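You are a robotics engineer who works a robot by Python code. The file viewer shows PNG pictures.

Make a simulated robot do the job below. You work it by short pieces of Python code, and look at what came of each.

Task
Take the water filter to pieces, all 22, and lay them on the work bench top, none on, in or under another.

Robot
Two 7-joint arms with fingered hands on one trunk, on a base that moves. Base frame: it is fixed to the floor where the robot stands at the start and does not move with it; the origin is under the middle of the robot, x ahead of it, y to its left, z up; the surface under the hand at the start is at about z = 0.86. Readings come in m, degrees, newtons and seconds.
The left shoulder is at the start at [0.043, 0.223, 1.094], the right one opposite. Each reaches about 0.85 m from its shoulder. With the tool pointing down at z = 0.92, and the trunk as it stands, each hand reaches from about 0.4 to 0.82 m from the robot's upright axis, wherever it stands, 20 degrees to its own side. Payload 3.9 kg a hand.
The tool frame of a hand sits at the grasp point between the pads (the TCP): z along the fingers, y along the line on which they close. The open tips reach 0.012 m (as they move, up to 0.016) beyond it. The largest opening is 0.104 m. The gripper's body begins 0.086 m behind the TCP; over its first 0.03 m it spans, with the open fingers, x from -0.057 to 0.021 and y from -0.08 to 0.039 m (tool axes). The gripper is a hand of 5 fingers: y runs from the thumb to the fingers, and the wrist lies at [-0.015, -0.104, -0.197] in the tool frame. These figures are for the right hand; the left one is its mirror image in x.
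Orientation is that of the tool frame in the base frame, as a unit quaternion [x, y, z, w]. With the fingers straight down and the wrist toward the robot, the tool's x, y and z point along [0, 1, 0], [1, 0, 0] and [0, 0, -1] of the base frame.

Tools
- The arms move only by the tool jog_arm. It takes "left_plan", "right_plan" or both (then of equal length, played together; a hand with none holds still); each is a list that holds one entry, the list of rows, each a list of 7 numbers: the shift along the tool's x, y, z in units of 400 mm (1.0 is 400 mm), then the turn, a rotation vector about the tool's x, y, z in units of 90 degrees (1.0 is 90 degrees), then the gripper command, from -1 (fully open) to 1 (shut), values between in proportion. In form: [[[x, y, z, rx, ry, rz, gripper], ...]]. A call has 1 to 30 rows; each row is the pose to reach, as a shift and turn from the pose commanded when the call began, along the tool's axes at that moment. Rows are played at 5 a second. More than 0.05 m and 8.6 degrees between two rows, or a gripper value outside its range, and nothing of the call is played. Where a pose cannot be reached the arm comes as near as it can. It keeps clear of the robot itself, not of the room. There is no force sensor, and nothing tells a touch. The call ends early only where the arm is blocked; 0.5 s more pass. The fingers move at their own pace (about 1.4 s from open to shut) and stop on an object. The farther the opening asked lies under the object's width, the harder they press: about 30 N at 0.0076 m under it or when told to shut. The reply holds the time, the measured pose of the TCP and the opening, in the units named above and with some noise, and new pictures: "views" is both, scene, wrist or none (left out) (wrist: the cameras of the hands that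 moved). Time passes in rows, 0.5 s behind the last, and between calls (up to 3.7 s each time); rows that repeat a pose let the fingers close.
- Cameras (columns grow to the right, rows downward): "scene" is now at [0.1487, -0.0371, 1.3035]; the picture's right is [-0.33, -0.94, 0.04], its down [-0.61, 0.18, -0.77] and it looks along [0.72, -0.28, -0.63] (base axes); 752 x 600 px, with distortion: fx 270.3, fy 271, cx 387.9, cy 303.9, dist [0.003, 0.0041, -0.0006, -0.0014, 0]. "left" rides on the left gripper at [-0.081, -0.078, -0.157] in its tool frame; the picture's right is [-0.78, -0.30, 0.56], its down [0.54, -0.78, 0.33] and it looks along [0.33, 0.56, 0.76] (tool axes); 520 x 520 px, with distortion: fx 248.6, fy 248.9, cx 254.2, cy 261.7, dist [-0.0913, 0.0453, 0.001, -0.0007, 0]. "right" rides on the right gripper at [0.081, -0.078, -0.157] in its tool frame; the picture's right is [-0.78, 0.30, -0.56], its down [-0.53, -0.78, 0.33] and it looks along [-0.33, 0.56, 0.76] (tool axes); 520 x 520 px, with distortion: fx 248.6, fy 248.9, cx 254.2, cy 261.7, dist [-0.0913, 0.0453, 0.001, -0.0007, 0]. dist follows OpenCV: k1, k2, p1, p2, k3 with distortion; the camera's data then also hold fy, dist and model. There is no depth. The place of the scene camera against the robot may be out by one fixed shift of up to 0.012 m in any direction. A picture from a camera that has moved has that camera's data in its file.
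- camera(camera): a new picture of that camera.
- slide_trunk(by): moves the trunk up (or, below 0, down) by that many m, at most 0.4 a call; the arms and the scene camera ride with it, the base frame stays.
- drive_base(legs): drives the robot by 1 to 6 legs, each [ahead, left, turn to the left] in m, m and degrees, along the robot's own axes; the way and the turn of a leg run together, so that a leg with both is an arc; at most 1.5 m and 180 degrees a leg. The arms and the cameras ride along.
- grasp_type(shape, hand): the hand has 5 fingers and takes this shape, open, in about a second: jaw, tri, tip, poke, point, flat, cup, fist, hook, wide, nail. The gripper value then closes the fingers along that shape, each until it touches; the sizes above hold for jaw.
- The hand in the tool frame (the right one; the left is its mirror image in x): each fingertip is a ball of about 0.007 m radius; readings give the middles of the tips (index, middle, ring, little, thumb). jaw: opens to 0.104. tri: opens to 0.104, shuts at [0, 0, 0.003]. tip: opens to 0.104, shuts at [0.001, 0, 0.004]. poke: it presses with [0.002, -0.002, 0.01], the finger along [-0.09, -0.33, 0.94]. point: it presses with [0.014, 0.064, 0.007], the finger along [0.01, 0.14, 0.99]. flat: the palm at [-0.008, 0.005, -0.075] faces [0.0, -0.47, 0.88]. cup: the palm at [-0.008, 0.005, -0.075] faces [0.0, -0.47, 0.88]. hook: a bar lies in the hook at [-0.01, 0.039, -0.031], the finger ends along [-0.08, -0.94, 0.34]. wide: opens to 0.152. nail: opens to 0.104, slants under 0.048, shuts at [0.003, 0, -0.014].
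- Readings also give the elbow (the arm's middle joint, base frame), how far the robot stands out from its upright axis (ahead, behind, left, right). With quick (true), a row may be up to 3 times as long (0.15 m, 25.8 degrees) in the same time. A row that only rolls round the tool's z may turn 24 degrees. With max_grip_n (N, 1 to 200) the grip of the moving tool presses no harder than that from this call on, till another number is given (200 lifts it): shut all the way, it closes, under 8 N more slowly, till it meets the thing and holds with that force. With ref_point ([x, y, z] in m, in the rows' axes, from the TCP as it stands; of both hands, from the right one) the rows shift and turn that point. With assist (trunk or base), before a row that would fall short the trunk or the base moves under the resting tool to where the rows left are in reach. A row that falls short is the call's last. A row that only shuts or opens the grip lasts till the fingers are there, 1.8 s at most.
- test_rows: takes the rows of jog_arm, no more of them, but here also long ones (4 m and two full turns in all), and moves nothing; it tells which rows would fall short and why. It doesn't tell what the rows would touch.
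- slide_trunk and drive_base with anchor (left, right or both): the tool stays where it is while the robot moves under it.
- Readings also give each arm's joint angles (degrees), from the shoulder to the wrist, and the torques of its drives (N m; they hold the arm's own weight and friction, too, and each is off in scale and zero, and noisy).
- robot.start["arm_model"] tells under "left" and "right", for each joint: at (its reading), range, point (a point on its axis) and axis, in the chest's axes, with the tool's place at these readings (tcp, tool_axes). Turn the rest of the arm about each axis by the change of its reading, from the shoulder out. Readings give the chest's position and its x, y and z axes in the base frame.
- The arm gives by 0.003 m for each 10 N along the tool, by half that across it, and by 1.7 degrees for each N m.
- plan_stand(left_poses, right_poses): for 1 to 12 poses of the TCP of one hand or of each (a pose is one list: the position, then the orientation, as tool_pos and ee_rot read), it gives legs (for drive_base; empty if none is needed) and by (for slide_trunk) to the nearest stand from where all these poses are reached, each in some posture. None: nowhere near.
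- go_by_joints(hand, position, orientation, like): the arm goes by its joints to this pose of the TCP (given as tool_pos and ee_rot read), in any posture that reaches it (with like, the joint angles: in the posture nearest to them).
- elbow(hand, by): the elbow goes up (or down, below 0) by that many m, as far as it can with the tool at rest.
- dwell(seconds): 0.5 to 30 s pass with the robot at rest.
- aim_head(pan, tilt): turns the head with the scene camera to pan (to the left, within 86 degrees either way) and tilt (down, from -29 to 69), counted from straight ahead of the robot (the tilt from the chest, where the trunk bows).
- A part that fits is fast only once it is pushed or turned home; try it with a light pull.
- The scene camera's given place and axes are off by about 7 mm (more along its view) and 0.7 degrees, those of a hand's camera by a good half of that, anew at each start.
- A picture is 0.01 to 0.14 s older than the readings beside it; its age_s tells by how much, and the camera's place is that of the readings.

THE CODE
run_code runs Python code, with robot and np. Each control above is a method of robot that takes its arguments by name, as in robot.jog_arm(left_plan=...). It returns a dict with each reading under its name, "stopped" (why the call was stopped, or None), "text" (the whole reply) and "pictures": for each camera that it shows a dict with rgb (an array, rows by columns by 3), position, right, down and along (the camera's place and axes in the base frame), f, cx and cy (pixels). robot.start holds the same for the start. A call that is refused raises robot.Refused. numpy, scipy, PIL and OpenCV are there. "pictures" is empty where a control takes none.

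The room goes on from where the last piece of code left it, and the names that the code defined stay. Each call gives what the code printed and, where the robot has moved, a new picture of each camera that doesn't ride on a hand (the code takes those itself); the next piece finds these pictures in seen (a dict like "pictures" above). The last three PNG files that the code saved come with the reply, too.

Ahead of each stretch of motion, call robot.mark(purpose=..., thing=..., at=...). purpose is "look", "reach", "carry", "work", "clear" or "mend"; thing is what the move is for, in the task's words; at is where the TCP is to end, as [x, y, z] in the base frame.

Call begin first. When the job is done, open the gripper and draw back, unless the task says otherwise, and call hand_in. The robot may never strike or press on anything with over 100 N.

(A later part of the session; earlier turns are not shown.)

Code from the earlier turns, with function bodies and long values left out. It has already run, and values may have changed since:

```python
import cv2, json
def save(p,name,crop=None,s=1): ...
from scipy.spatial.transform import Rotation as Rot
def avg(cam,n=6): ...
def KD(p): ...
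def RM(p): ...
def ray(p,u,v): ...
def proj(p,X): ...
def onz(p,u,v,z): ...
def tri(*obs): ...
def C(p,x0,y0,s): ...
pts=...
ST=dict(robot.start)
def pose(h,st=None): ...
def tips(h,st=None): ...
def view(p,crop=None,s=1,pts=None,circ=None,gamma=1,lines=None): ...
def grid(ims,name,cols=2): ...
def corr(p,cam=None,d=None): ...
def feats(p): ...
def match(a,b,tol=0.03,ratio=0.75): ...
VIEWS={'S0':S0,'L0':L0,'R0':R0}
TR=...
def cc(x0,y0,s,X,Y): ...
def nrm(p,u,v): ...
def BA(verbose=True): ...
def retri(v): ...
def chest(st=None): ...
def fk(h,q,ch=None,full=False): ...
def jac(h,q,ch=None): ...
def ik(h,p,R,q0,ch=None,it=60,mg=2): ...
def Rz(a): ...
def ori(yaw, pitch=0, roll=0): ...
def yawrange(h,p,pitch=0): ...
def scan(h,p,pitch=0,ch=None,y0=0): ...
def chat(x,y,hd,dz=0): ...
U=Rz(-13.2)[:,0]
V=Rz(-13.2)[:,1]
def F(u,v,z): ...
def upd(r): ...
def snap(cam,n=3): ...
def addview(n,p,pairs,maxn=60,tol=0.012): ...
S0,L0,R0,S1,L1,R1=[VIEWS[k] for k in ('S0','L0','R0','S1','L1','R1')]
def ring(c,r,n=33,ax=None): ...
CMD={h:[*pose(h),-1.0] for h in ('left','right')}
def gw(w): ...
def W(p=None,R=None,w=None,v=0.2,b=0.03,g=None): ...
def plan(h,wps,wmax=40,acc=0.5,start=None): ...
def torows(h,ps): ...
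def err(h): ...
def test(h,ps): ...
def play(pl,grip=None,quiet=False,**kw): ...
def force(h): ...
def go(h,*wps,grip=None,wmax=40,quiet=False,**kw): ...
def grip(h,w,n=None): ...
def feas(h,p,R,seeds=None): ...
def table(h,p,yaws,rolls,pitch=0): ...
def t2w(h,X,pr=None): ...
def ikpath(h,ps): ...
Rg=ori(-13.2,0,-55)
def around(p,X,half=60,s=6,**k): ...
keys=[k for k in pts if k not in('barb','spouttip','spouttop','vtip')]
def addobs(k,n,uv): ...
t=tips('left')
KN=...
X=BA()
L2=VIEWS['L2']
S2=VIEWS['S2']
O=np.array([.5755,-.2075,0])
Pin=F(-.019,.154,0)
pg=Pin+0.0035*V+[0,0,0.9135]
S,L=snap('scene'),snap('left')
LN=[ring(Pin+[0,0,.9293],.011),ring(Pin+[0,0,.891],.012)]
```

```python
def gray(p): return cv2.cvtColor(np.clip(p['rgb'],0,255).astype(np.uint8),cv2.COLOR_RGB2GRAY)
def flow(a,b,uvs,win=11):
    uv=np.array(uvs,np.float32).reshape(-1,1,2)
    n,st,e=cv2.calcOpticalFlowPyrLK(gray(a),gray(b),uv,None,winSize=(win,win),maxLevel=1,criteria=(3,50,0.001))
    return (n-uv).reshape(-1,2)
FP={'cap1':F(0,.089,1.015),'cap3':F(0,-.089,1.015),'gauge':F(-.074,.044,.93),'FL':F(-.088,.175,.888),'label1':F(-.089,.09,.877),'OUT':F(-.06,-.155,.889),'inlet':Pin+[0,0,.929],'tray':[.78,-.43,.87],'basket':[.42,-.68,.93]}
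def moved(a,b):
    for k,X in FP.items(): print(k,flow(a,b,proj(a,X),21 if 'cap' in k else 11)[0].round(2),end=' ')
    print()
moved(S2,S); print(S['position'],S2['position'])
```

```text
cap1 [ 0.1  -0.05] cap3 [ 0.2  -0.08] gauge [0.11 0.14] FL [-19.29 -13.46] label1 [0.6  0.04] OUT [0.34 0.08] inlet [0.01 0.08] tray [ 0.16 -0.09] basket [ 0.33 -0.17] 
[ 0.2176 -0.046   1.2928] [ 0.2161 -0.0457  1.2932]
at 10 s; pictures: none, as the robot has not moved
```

```python
def turn(h,c,ang,dz=0,step=6,start=None,g=None):
    p,R,g0=start or CMD[h]; c=np.array([c[0],c[1],p[2]]); n=max(1,int(np.ceil(abs(ang)/step))); g=g0 if g is None else g
    return [(c+Rz(ang*t)@(p-c)+[0,0,dz*t],Rz(ang*t)@R,g) for t in np.arange(1,n+1)/n]
ps=turn('left',Pin,15,dz=-0.003,step=4); print(ikpath('left',ps))
Sa=S
play({'left':ps}); print(ST['left_fingertips'],ST['left_joint torques'])
S,L=snap('scene'),snap('left'); moved(Sa,S)
def barb(a): return [Pin+[0,0,.921],Pin+[0,0,.921]+Rz(a)@V*0.037]
grid([around(S,Pin+[0,0,.91],lines=LN+[barb(0),barb(15)]),around(L,Pin+[0,0,.91],lines=LN+[barb(0),barb(15)],gamma=2)],'a.png')
```

```text
(np.float64(0.0), array([  58.,   43.,  -59.,  121., -149.,   53.,  -73.]))
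t11.0 left n=4 pos [ 0.5914 -0.048   0.9172] err mm [-0.7  1.7  1.7] deg [-0.1  0.2 -0.4] w 0.0105 F [23.5 -5.7 50.3 11.5  6.4 -5.8]
[[-0.0079, 0.0142, 0.0047], [0.0107, 0.0142, 0.0044], [0.0249, -0.0051, -0.0661], [0.038, -0.0062, -0.0699], [0.0043, -0.0144, 0.0035]] [23.63, 0.36, 7.68, 1.57, -1.98, -1.94, 0.35]
cap1 [0.11 1.59] cap3 [-0.26  1.59] gauge [0.04 1.01] FL [12.58 -2.09] label1 [0.24 0.75] OUT [-0.66  0.95] inlet [0.51 1.13] tray [-0.64  1.7 ] basket [-1.16  1.41]
at 11 s; pictures: scene, a.png
```

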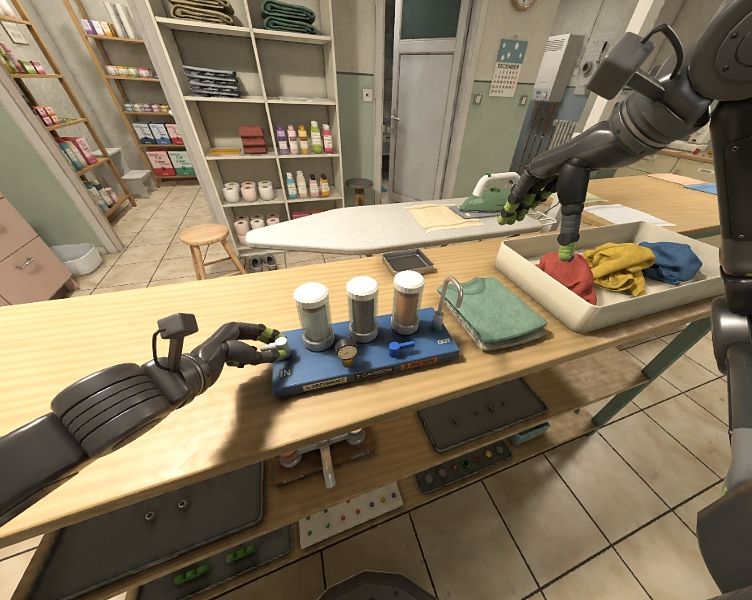

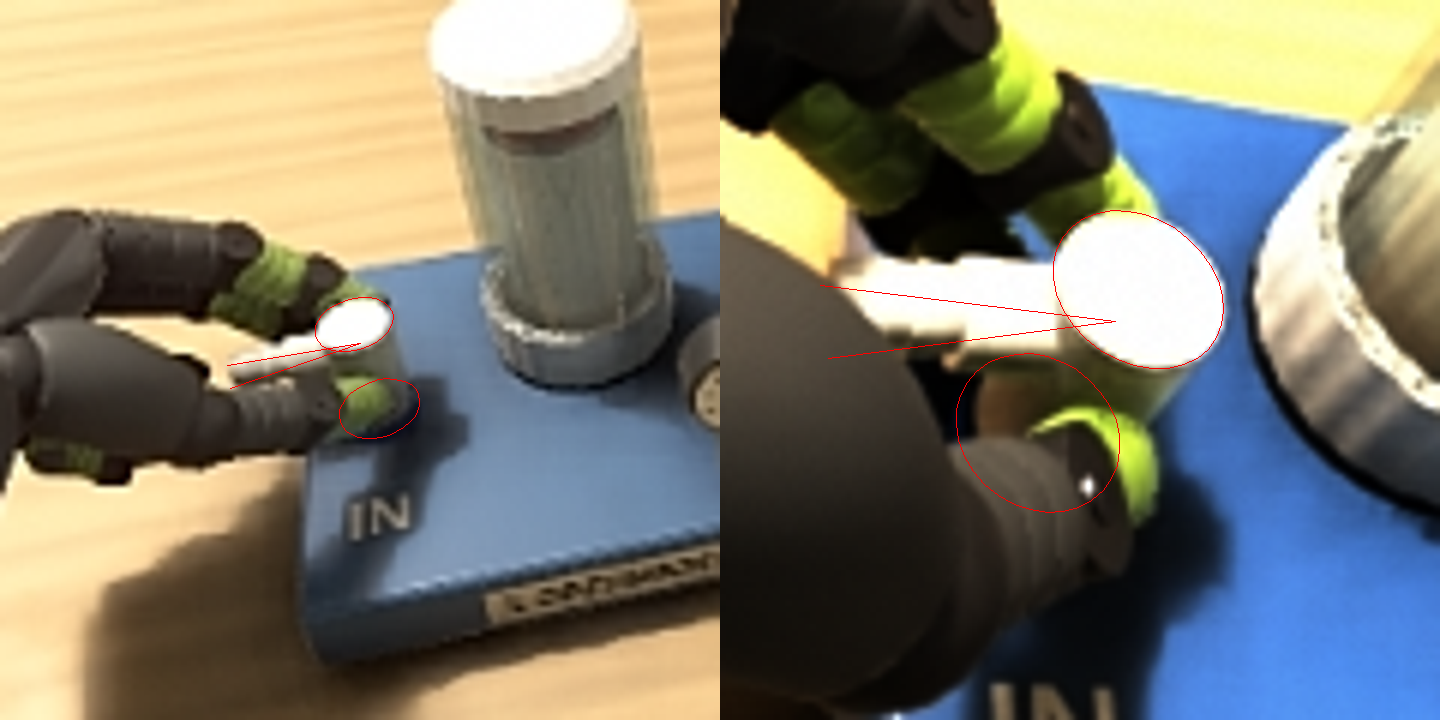

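```python
ps=turn('left',Pin,-15,dz=0.008,step=3)
Sa=S
play({'left':ps},grip=30); print(ST['left_fingertips'],ST['left_joint torques'],ST['chest position'])
S,L=snap('scene'),snap('left'); moved(Sa,S)
grid([around(S,Pin+[0,0,.91],lines=LN+[barb(0)]),around(L,Pin+[0,0,.91],lines=LN+[barb(0)],gamma=2)],'a.png')
```

```text
t12.6 left n=5 pos [ 0.5939 -0.0481  0.9269] err mm [0.9 1.7 3.4] deg [-0.4 -0.4  0.1] w 0.0085 F [16.3  5.1 37.2  9.2  4.9 -7.7]
[[-0.007, 0.0153, 0.0042], [0.0098, 0.0099, 0.0029], [0.0249, -0.0051, -0.0661], [0.038, -0.0062, -0.0699], [-0.004, -0.0144, 0.0036]] [16.98, 1.27, 4.03, 1.75, 0.34, -0.6, -0.01] [0.0855, 0.0104, 1.0992]
cap1 [-0.3   0.01] cap3 [-0.44  0.09] gauge [-0.21 -0.03] FL [-0.15 -0.45] label1 [-0.16  0.03] OUT [-0.27  0.12] inlet [ 0.22 -6.77] tray [-0.34  0.07] basket [-0.07  0.09]
at 13 s; pictures: scene, a.png
```

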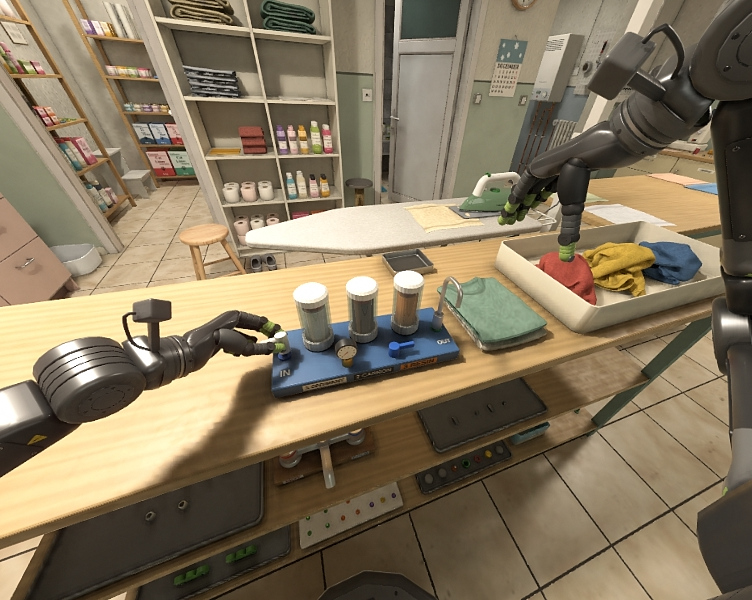

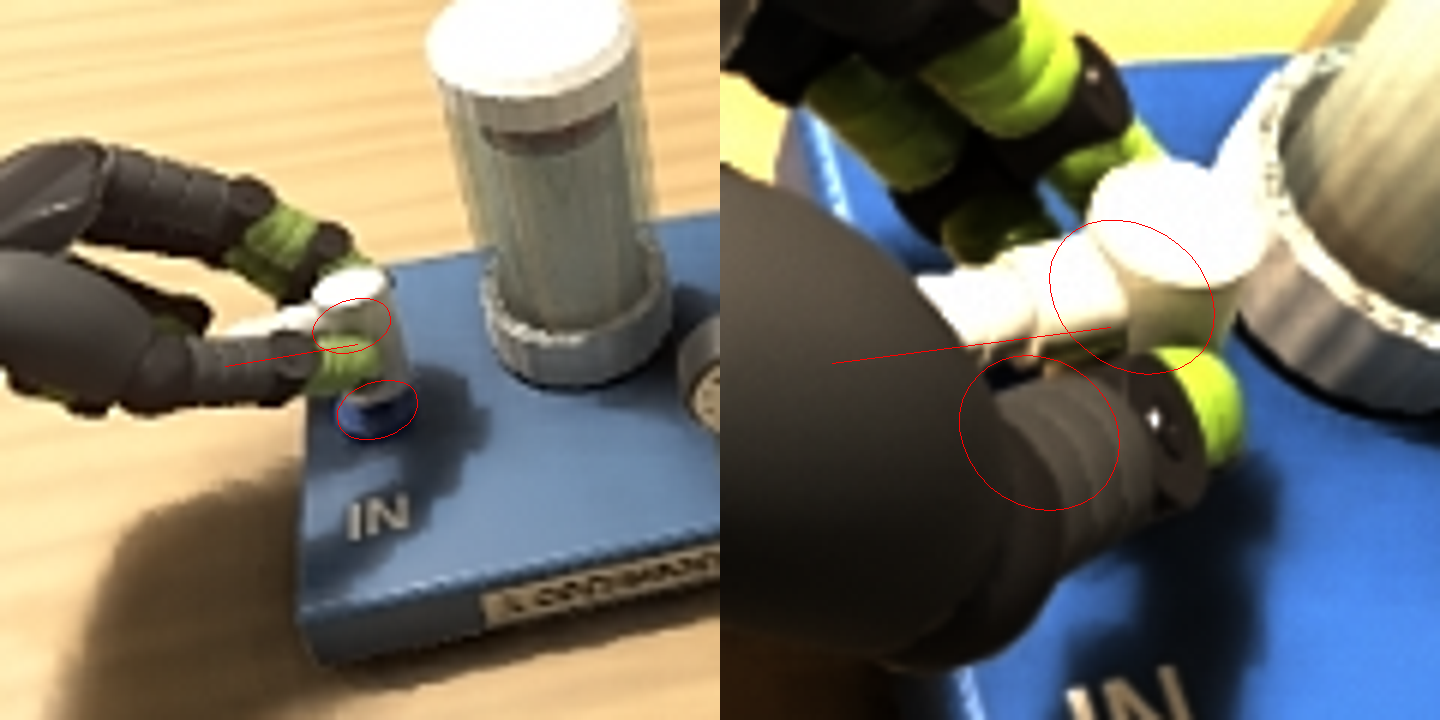

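```python
robot.mark(purpose='carry',thing='inlet elbow of the water filter',at=[0.58,0.3,0.88])
p=CMD['left'][0]
go('left',W(p+[0,0,0.018],v=0.05,b=0.008),W(p+[0,0,0.04]+0.03*V,v=0.1)); print(ST['left_fingertips'])
S,L,R_=snap('scene'),snap('left'),snap('right')
grid([around(S,Pin+[0,0,.92],40,10),around(L,pose('left')[0]-[0,0,.02],80,5,gamma=1.5)],'a.png')
```

```text
t13.9 left n=4 pos [ 0.599  -0.0189  0.965 ] err mm [-0.8  1.7  1.5] deg [-0.  -0.1  0.1] w 0.0084 F [12.2 -0.7 41.2  9.8  3.7 -3.6]
[[-0.0074, 0.0087, 0.0037], [0.007, 0.0135, 0.0039], [0.0249, -0.004, -0.0659], [0.0369, -0.0053, -0.0702], [0.0089, -0.011, 0.0014]]
at 14 s; pictures: scene, a.png
```

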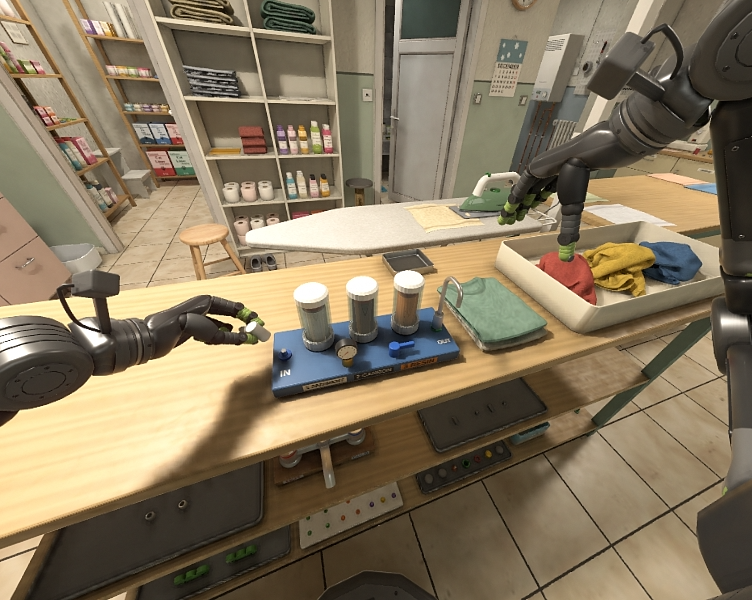

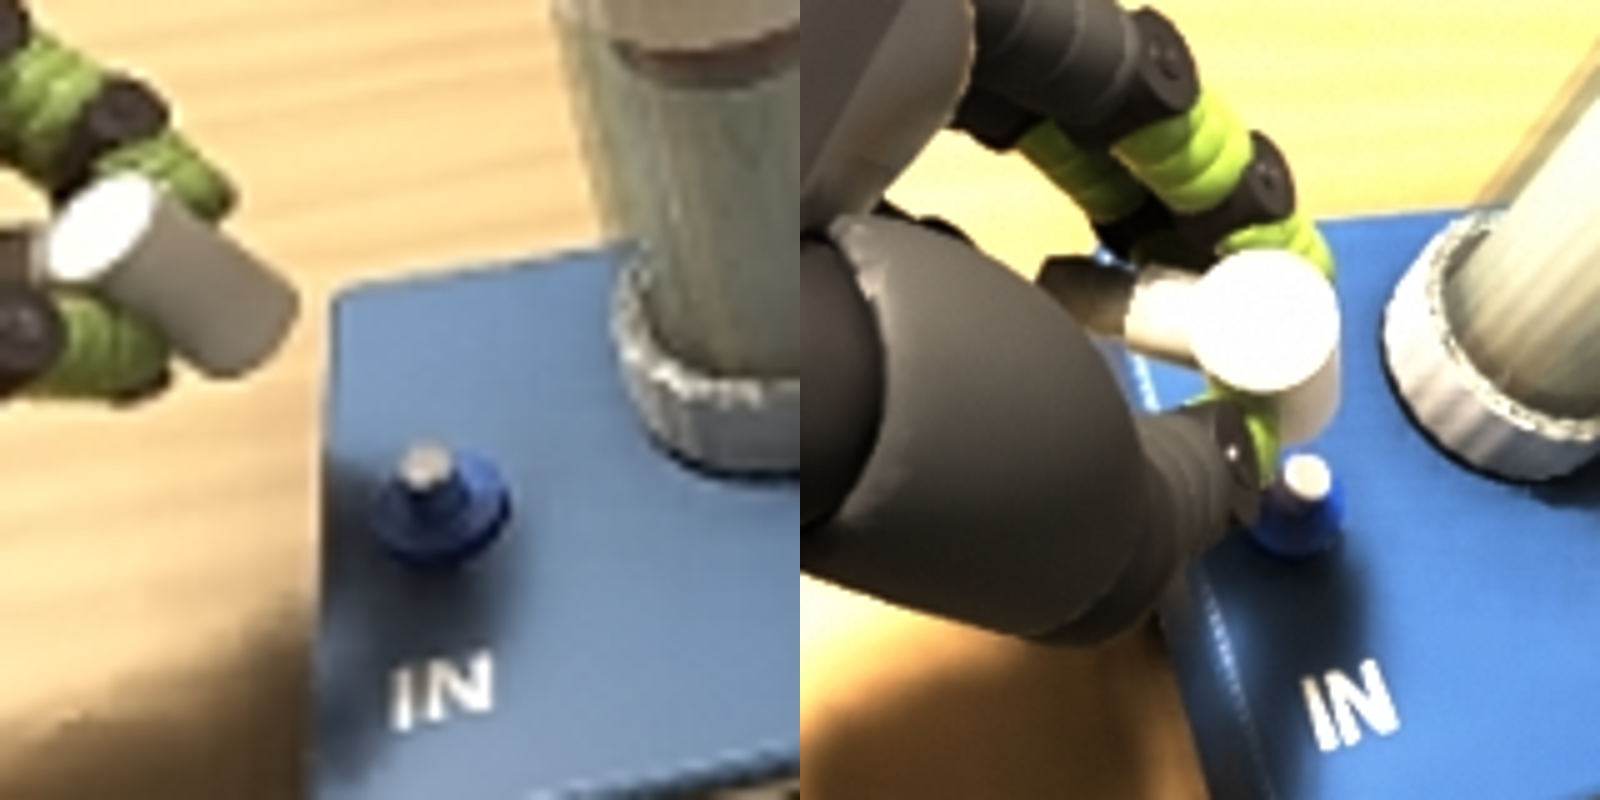

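```python
def px(p,X,half,s,x,y):
    u,v=proj(p,X)[0]; return (p,*cc(int(u-half),int(v-half),s,x,y))
a=lambda x,y:px(S,Pin+[0,0,.92],40,10,x,y); b=lambda x,y:px(L,pose('left')[0]-[0,0,.02],80,5,x-800,y)
top,e=tri(a(100,229),b(1266,321)); bot,e2=tri(a(243,325),b(1283,392)); print(top,e,bot,e2,np.linalg.norm(top-bot),(top-bot)/np.linalg.norm(top-bot))
stub,e=tri(a(425,463),b(1307,478)); print('stub',stub,e,(stub-O)@U,(stub-O)@V)
rg,e=tri(a(443,500),b(1296,512)); print('ring',rg,e)
ax=(top-bot)/np.linalg.norm(top-bot)
LN=[ring(top,.0105,ax=ax),ring(bot,.0105,ax=ax),ring(rg,.012)]
grid([around(S,Pin+[0,0,.92],40,10,lines=LN),around(L,pose('left')[0]-[0,0,.02],80,5,gamma=1.5,lines=LN)],'a.png')
print(proj(R_,top))
# bench height from the front edge and from grain
for a_,b_ in ((R0,R1),(S0,S1),(S1,R1),(R0,S0)):
    m=match(a_,b_,0.01); Z=np.array([x[2] for x in m if 0.84<x[2][2]<0.875 and 0.4<x[2][0]<0.95]); print(Z)
```

```text
[ 0.597  -0.0166  0.9764] [0.0, 0.0] [ 0.5956 -0.0316  0.9476] [0.0004, 0.0004] 0.03246685825590303 [0.0448 0.4619 0.8858]
stub [ 0.5904 -0.0526  0.9061] [0.0005, 0.0005] -0.020904036180103707 0.15424327877695507
ring [ 0.5878 -0.0529  0.8968] [0.0014, 0.0014]
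[[-240.4056  -13.7344]]
[[ 0.4131 -0.386   0.859 ]
 [ 0.4524 -0.3677  0.8586]
 [ 0.45   -0.3849  0.8662]
 [ 0.4201 -0.428   0.8669]
 [ 0.4332 -0.4281  0.8731]
 [ 0.4868 -0.4149  0.8725]
 [ 0.8433 -0.5047  0.8744]
 [ 0.8412 -0.5134  0.8674]
 [ 0.8312 -0.5157  0.8696]]
[[ 0.836  -0.5202  0.8709]
 [ 0.9021 -0.5911  0.8407]
 [ 0.4099 -0.3744  0.8639]
 [ 0.4708 -0.9308  0.8694]
 [ 0.4436 -0.4365  0.8538]
 [ 0.5216 -0.0673  0.8679]
 [ 0.921  -0.3637  0.8626]
 [ 0.8472 -0.5194  0.8648]
 [ 0.836  -0.5286  0.8698]
 [ 0.4465 -0.3787  0.8682]
 [ 0.8441 -0.5702  0.8498]
 [ 0.9079 -1.2688  0.8554]
 [ 0.6641 -0.7096  0.8604]
 [ 0.4228 -0.4298  0.8572]]
[]
[[ 0.8348 -0.5105  0.8725]]
at 14 s; pictures: a.png
```

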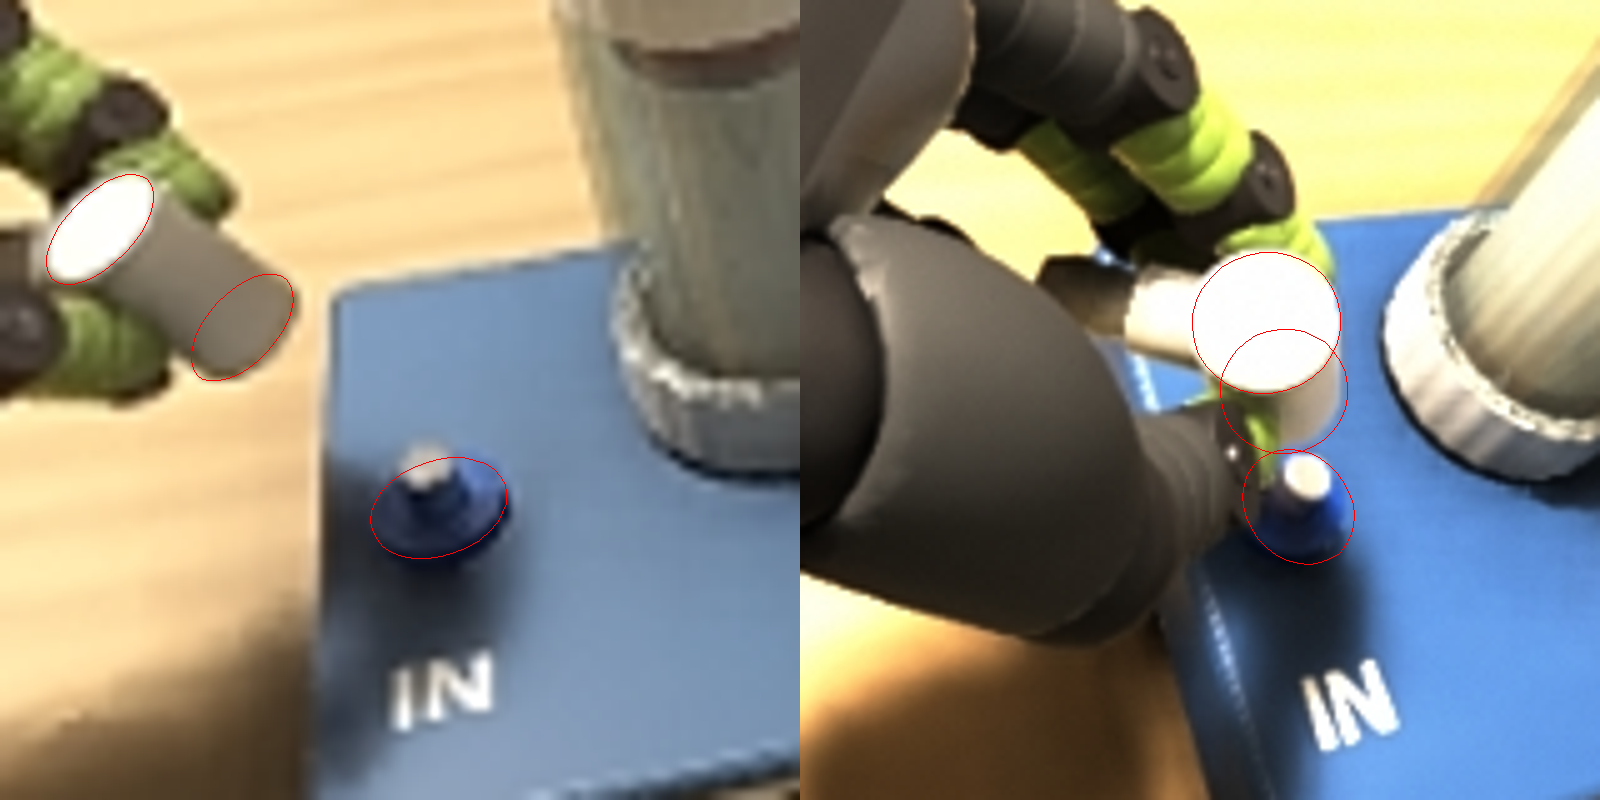

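```python
ZB=0.860
def sync(h,k=0.8):
    e,a=err(h); CMD[h][0]=CMD[h][0]+k*e/1000; CMD[h][1]=Rot.from_rotvec(np.radians(a)*k).as_matrix()@CMD[h][1]
def align(a,b):
    c=np.cross(a,b); n=np.linalg.norm(c); return np.eye(3) if n<1e-9 else Rot.from_rotvec(c/n*np.arctan2(n,a@b)).as_matrix()
sync('left')
p,R=pose('left'); bt=R.T@(bot-p); print('foot in tool',bt)
Rl=Rz(18)@align(ax,np.array([0,0,1.]))@R; tgt=F(-.07,.44,ZB); pl=tgt-Rl@bt
print(pl,Rl[:,2],(pl+np.array(ST['left_fingertips'])@Rl.T)[:,2])
robot.mark(purpose='carry',thing='inlet elbow of the water filter',at=list(pl))
ps=plan('left',[W(pl+[0,0,0.06],Rl,b=0.05),W(pl+[0,0,0.008],v=0.06)]); print(ikpath('left',ps))
play({'left':ps},grip=10); print(ST['left_fingertips'])
S,L=snap('scene'),snap('left')
p,R=pose('left'); b2=p+R@bt; LN=[ring(b2,.0105),ring(b2+[0,0,.0325],.0105)]
grid([around(S,b2+[0,0,.015],40,10,lines=LN),around(L,b2+[0,0,.015],80,5,gamma=2,lines=LN)],'a.png')
```

```text
foot in tool [ 0.0067 -0.0005  0.0207]
[0.6092 0.2406 0.8814] [-0.0062 -0.4657 -0.8849] [0.881  0.8739 0.9284 0.9268 0.8767]
(np.float64(0.0), array([  69.,   83.,  -67.,  118., -110.,   48., -114.]))
t17.3 left n=11 pos [0.6095 0.2417 0.8882] err mm [ 0.3  1.1 -1.2] deg [-0.3  0.1 -0.1] w 0.0104 F [ 0.9  3.7 28.8  2.1  2.6 -0.4]
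[[-0.0091, 0.0131, 0.004], [0.0084, 0.0107, 0.0029], [0.0249, -0.004, -0.0659], [0.0366, -0.0065, -0.071], [0.0002, -0.0134, 0.0033]]
at 17 s; pictures: scene, a.png
```

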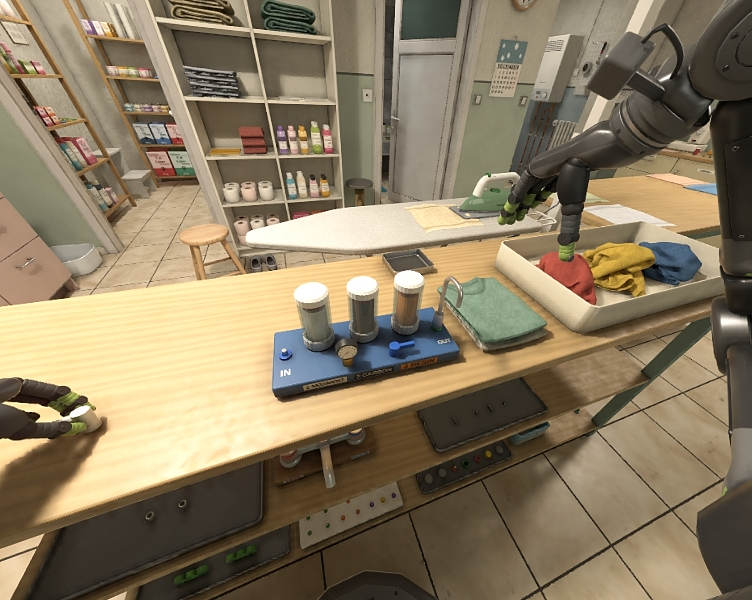

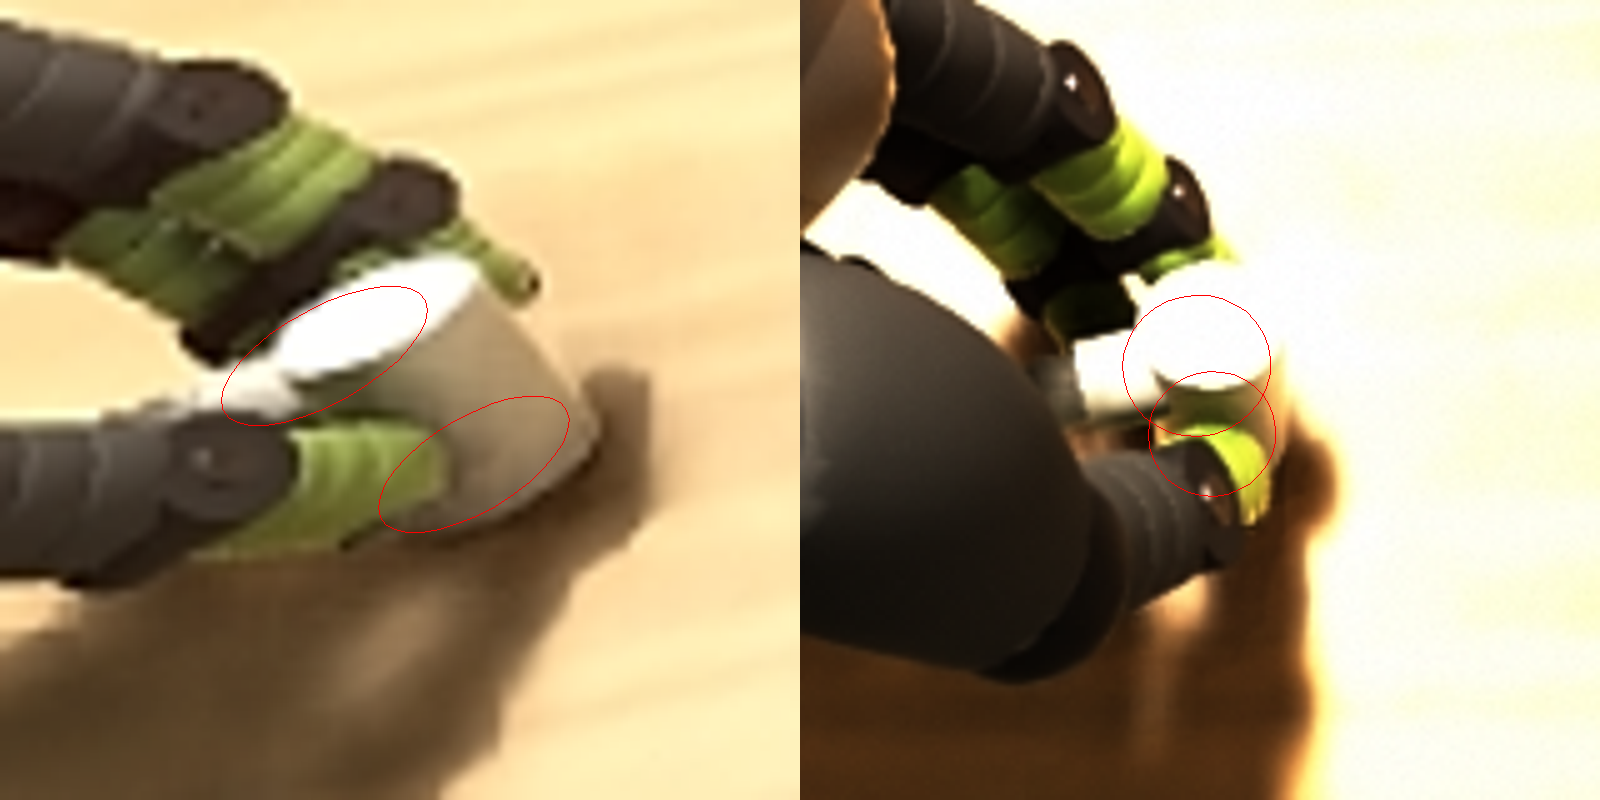

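```python
p=CMD['left'][0]
go('left',W(p-[0,0,0.007],v=0.02))
robot.mark(purpose='clear',thing='inlet elbow of the water filter',at=list(p+[0,0,0.06]))
grip('left',0.048)
p,R,_=CMD['left']
go('left',W(p-0.02*R[:,2]+[0,0,0.04],v=0.12))
S,L=snap('scene'),snap('left')
LN=[ring(tgt,.0105),ring(tgt+[0,0,.0325],.0105)]
grid([around(S,tgt+[0,0,.015],40,10,lines=LN),around(L,tgt+[0,0,.015],80,5,gamma=2,lines=LN),around(S,Pin+[0,0,.895],16,25),around(R_,F(-.019,-.154,.895),40,10)],'a.png')
```

```text
t18.2 left n=2 pos [0.61   0.2419 0.8847] err mm [0.8 1.3 2.3] deg [-0.1 -0.2 -0. ] w 0.0106 F [-3.2  5.4 24.   1.6  1.6 -0.1]
t20.2 left n=1 pos [0.6108 0.2416 0.8821] err mm [ 1.6  1.  -0.3] deg [-0.2  0.1 -0.1] w 0.0474 F [-1.7  4.2 28.2  2.   2.  -0.1]
t21.4 left n=4 pos [0.6106 0.2502 0.9388] err mm [ 1.3  0.2 -1.3] deg [-0.2  0.1 -0.1] w 0.0474 F [-0.8  4.3 29.6  2.   2.5 -0.3]
at 21 s; pictures: scene, a.png
```

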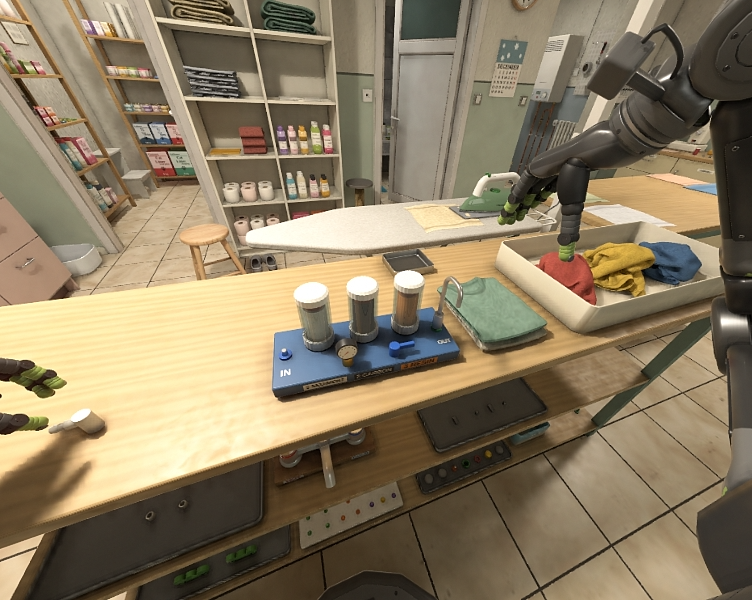

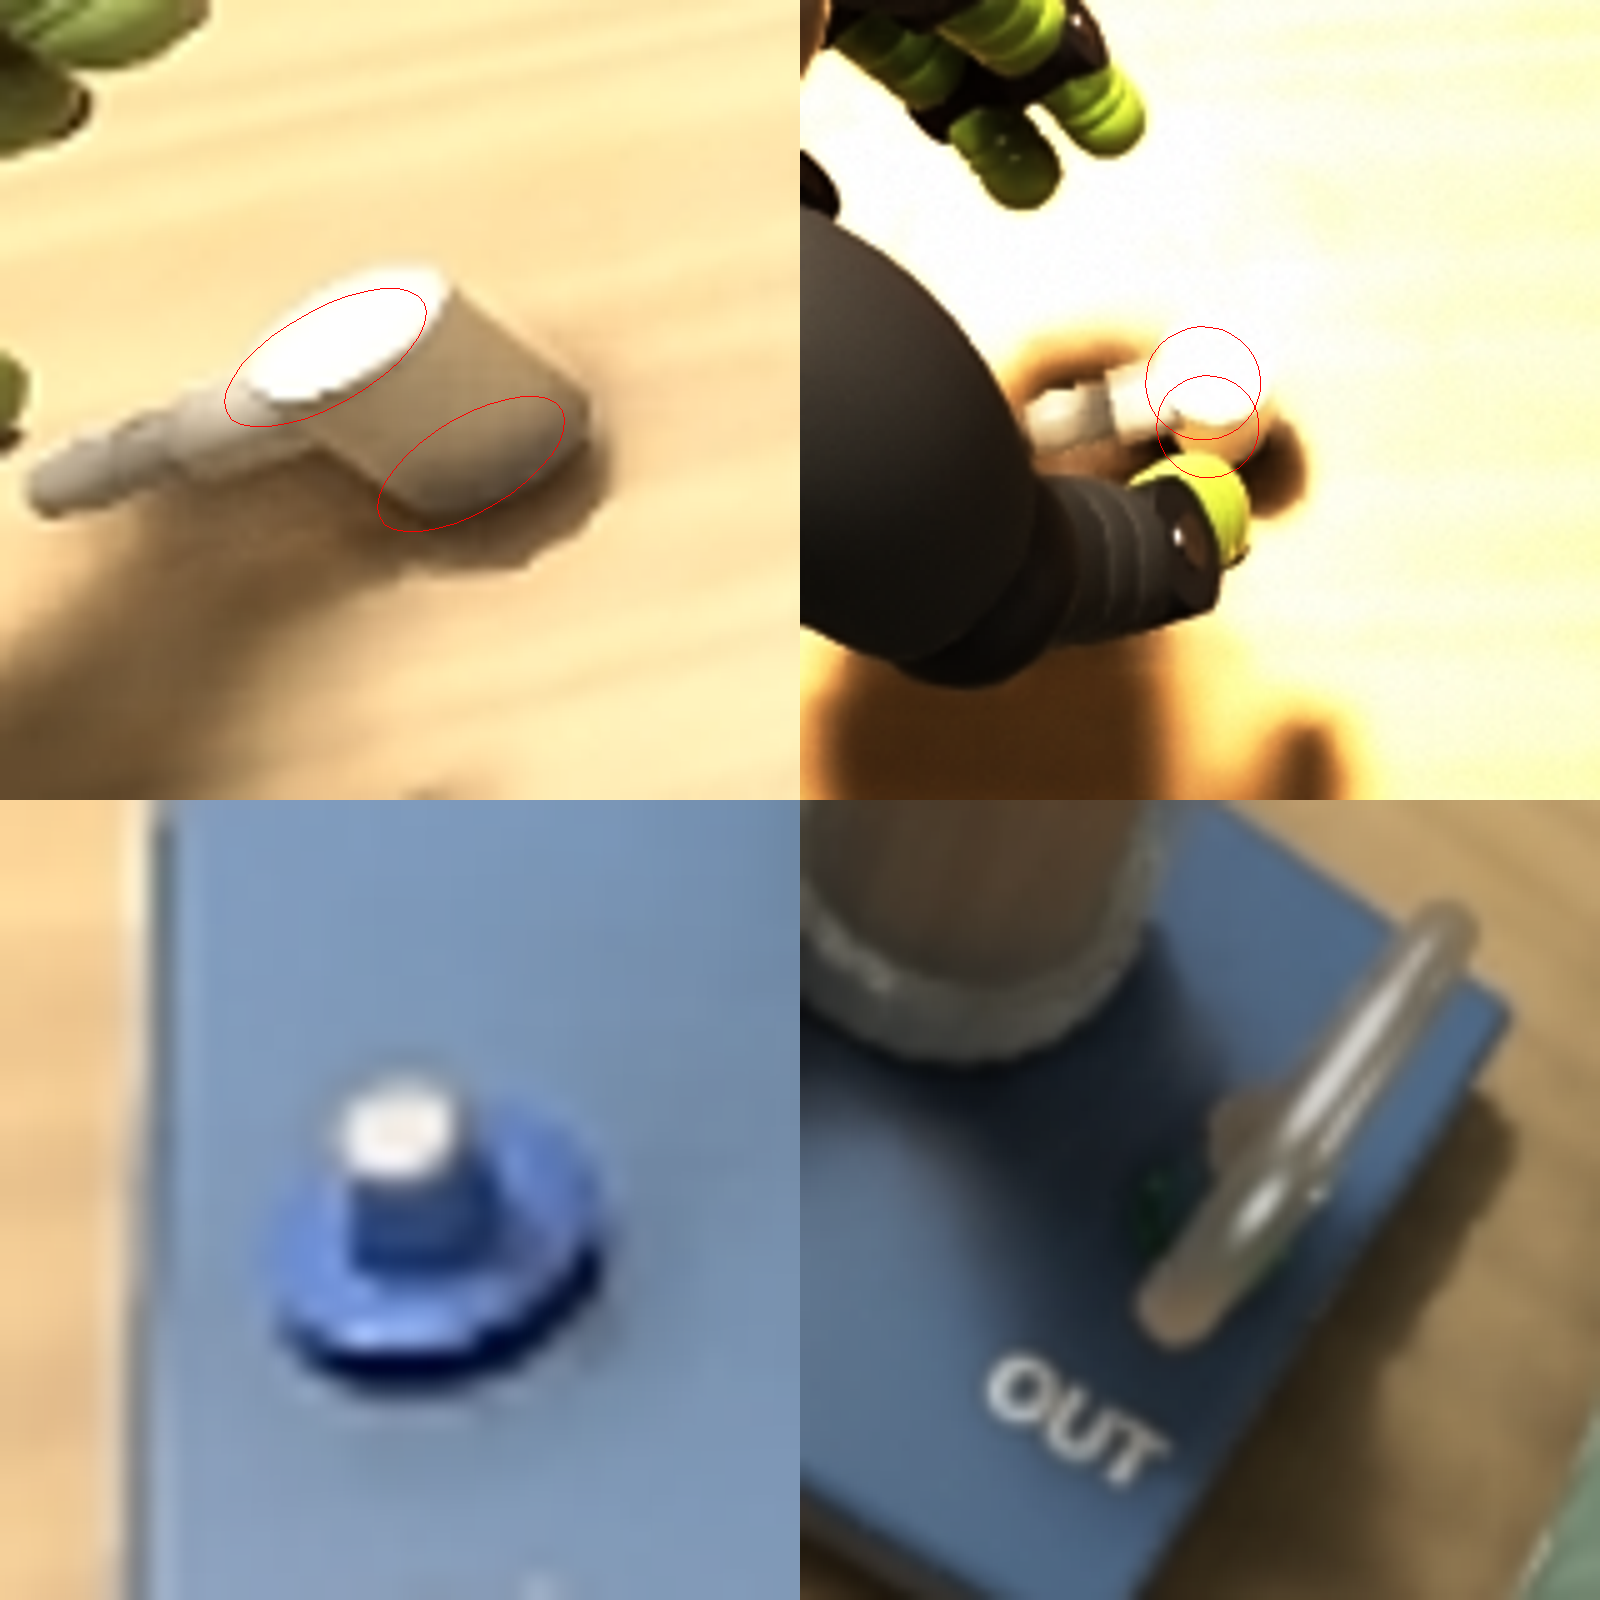

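```python
ZB=0.862
sync('left',0.6)
C1,C2,C3=F(0,.0887,0),F(0,0,0),F(0,-.0887,0)
robot.mark(purpose='reach',thing='first housing of the water filter',at=list(C1+[0,0,1.011]))
Rg=ori(-50)
ps=plan('left',[W(F(-.02,.27,1.065),ori(-20,0,-8),w=0.07,b=0.08),W(C1+[0,0,1.07],Rg,w=0.08,b=0.03),W(C1+[0,0,1.04],v=0.07)],wmax=42)
print(len(ps),ikpath('left',ps)); play({'left':ps}); print(ST['left_fingertips'])
S,L,R_=snap('scene'),snap('left'),snap('right')
LN=[ring(C1+[0,0,1.0135],.029),ring(C1+[0,0,1.002],.029),ring(C1+[0,0,.914],.030)]
grid([around(S,C1+[0,0,1.],50,8,lines=LN),around(L,C1+[0,0,1.],100,4,gamma=3,lines=LN)],'a.png')
```

```text
13 (np.float64(0.0002), array([  98.,   15.,  -67.,   89., -109.,   82., -149.]))
t24.5 left n=13 pos [ 0.5961 -0.1238  1.0399] err mm [ 0.3 -2.7 -0.1] deg [ 0.2 -0.2 -0. ] w 0.0807 F [-0.6 -8.8 46.3  8.6 -0.2  2.4]
[[-0.0091, 0.0465, 0.0043], [0.0091, 0.0473, 0.004], [0.0252, -0.0065, -0.056], [0.0366, -0.0088, -0.0616], [0.0005, -0.0469, 0.0032]]
at 25 s; pictures: scene, a.png
```

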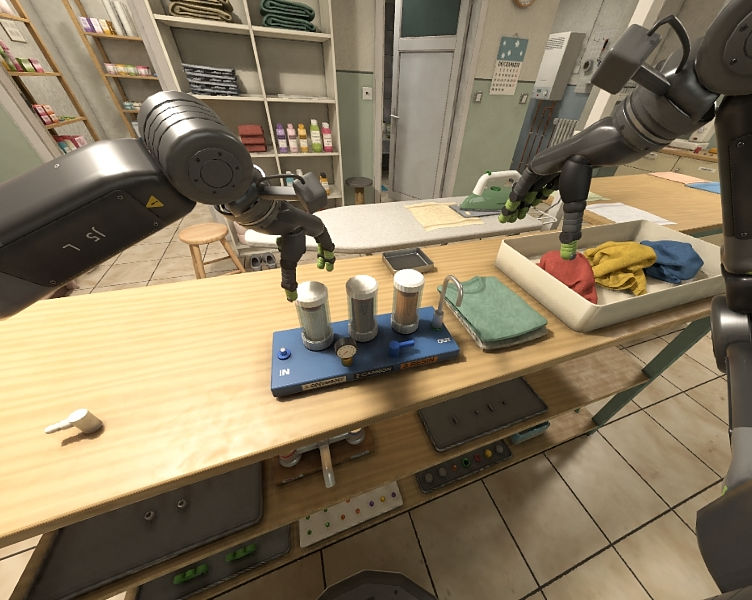

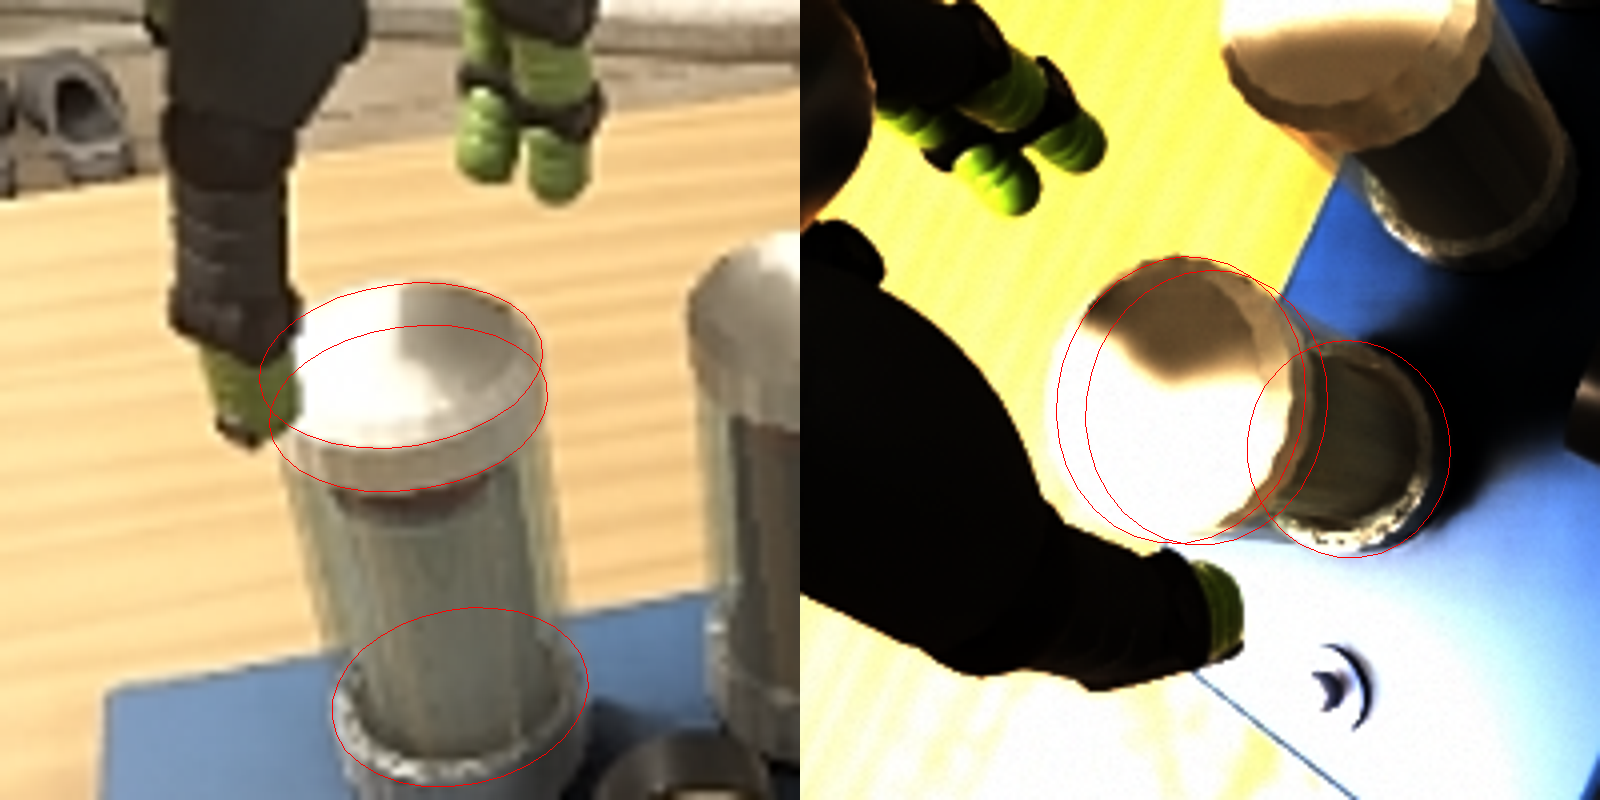

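```python
sync('left',0.8)
go('left',W(C1+[0.0007,0.0005,1.0115],Rg,w=0.076,v=0.06))
grip('left',0.0,22); print(ST['left_fingertips'],ST['left_joint torques'])
La=snap('left');Sa=snap('scene')
robot.mark(purpose='work',thing='first housing of the water filter',at=list(CMD['left'][0]))
play({'left':turn('left',CMD['left'][0],20,step=5)}); print(ST['left_fingertips'],ST['left_joint torques'])
S,L=snap('scene'),snap('left'); moved(Sa,S)
grid([around(Sa,C1+[0,0,.96],50,8),around(La,C1+[0,0,1.],100,4,gamma=1.5),around(S,C1+[0,0,.96],50,8),around(L,C1+[0,0,1.],100,4,gamma=1.5)],'a.png')
```

```text
t25.7 left n=3 pos [ 0.597  -0.1219  1.0114] err mm [ 0.5 -1.3 -0.1] deg [ 0.2 -0.2 -0. ] w 0.078 F [ 2.3 -8.7 45.4  8.5  0.3  1.9]
t27.6 left n=1 pos [ 0.597  -0.1209  1.012 ] err mm [ 0.5 -0.3  0.5] deg [-0.2  0.3 -0. ] w 0.0509 F [-0.1 -7.4 45.2  8.4 -0.7  2.3]
[[-0.009, 0.0321, 0.0046], [0.0088, 0.0343, 0.004], [0.0254, -0.0072, -0.0565], [0.0357, -0.0077, -0.0641], [0.0004, -0.0328, 0.0034]] [24.59, 0.26, 5.85, -0.14, -0.79, -0.89, 0.08]
t29.1 left n=4 pos [ 0.5962 -0.1204  1.0108] err mm [-0.3  0.2 -0.7] deg [-0.1  0.1 -0.4] w 0.0469 F [ 0.8 -9.5 46.6  8.6  0.6  2.5]
[[-0.0104, 0.0328, 0.0039], [0.0088, 0.0343, 0.004], [0.0251, -0.0052, -0.0657], [0.0367, -0.0054, -0.0712], [-0.0019, -0.0317, 0.0025]] [24.24, -0.05, 5.49, -1.23, -0.57, 0.0, 0.16]
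cap1 [  7.52 -48.92] cap3 [0.04 0.02] gauge [0.04 0.1 ] FL [-0.04  0.08] label1 [0.24 0.06] OUT [-0.65  0.14] inlet [ 0.69 -0.54] tray [0.13 0.01] basket [0.25 0.06]
at 29 s; pictures: scene, a.png
```

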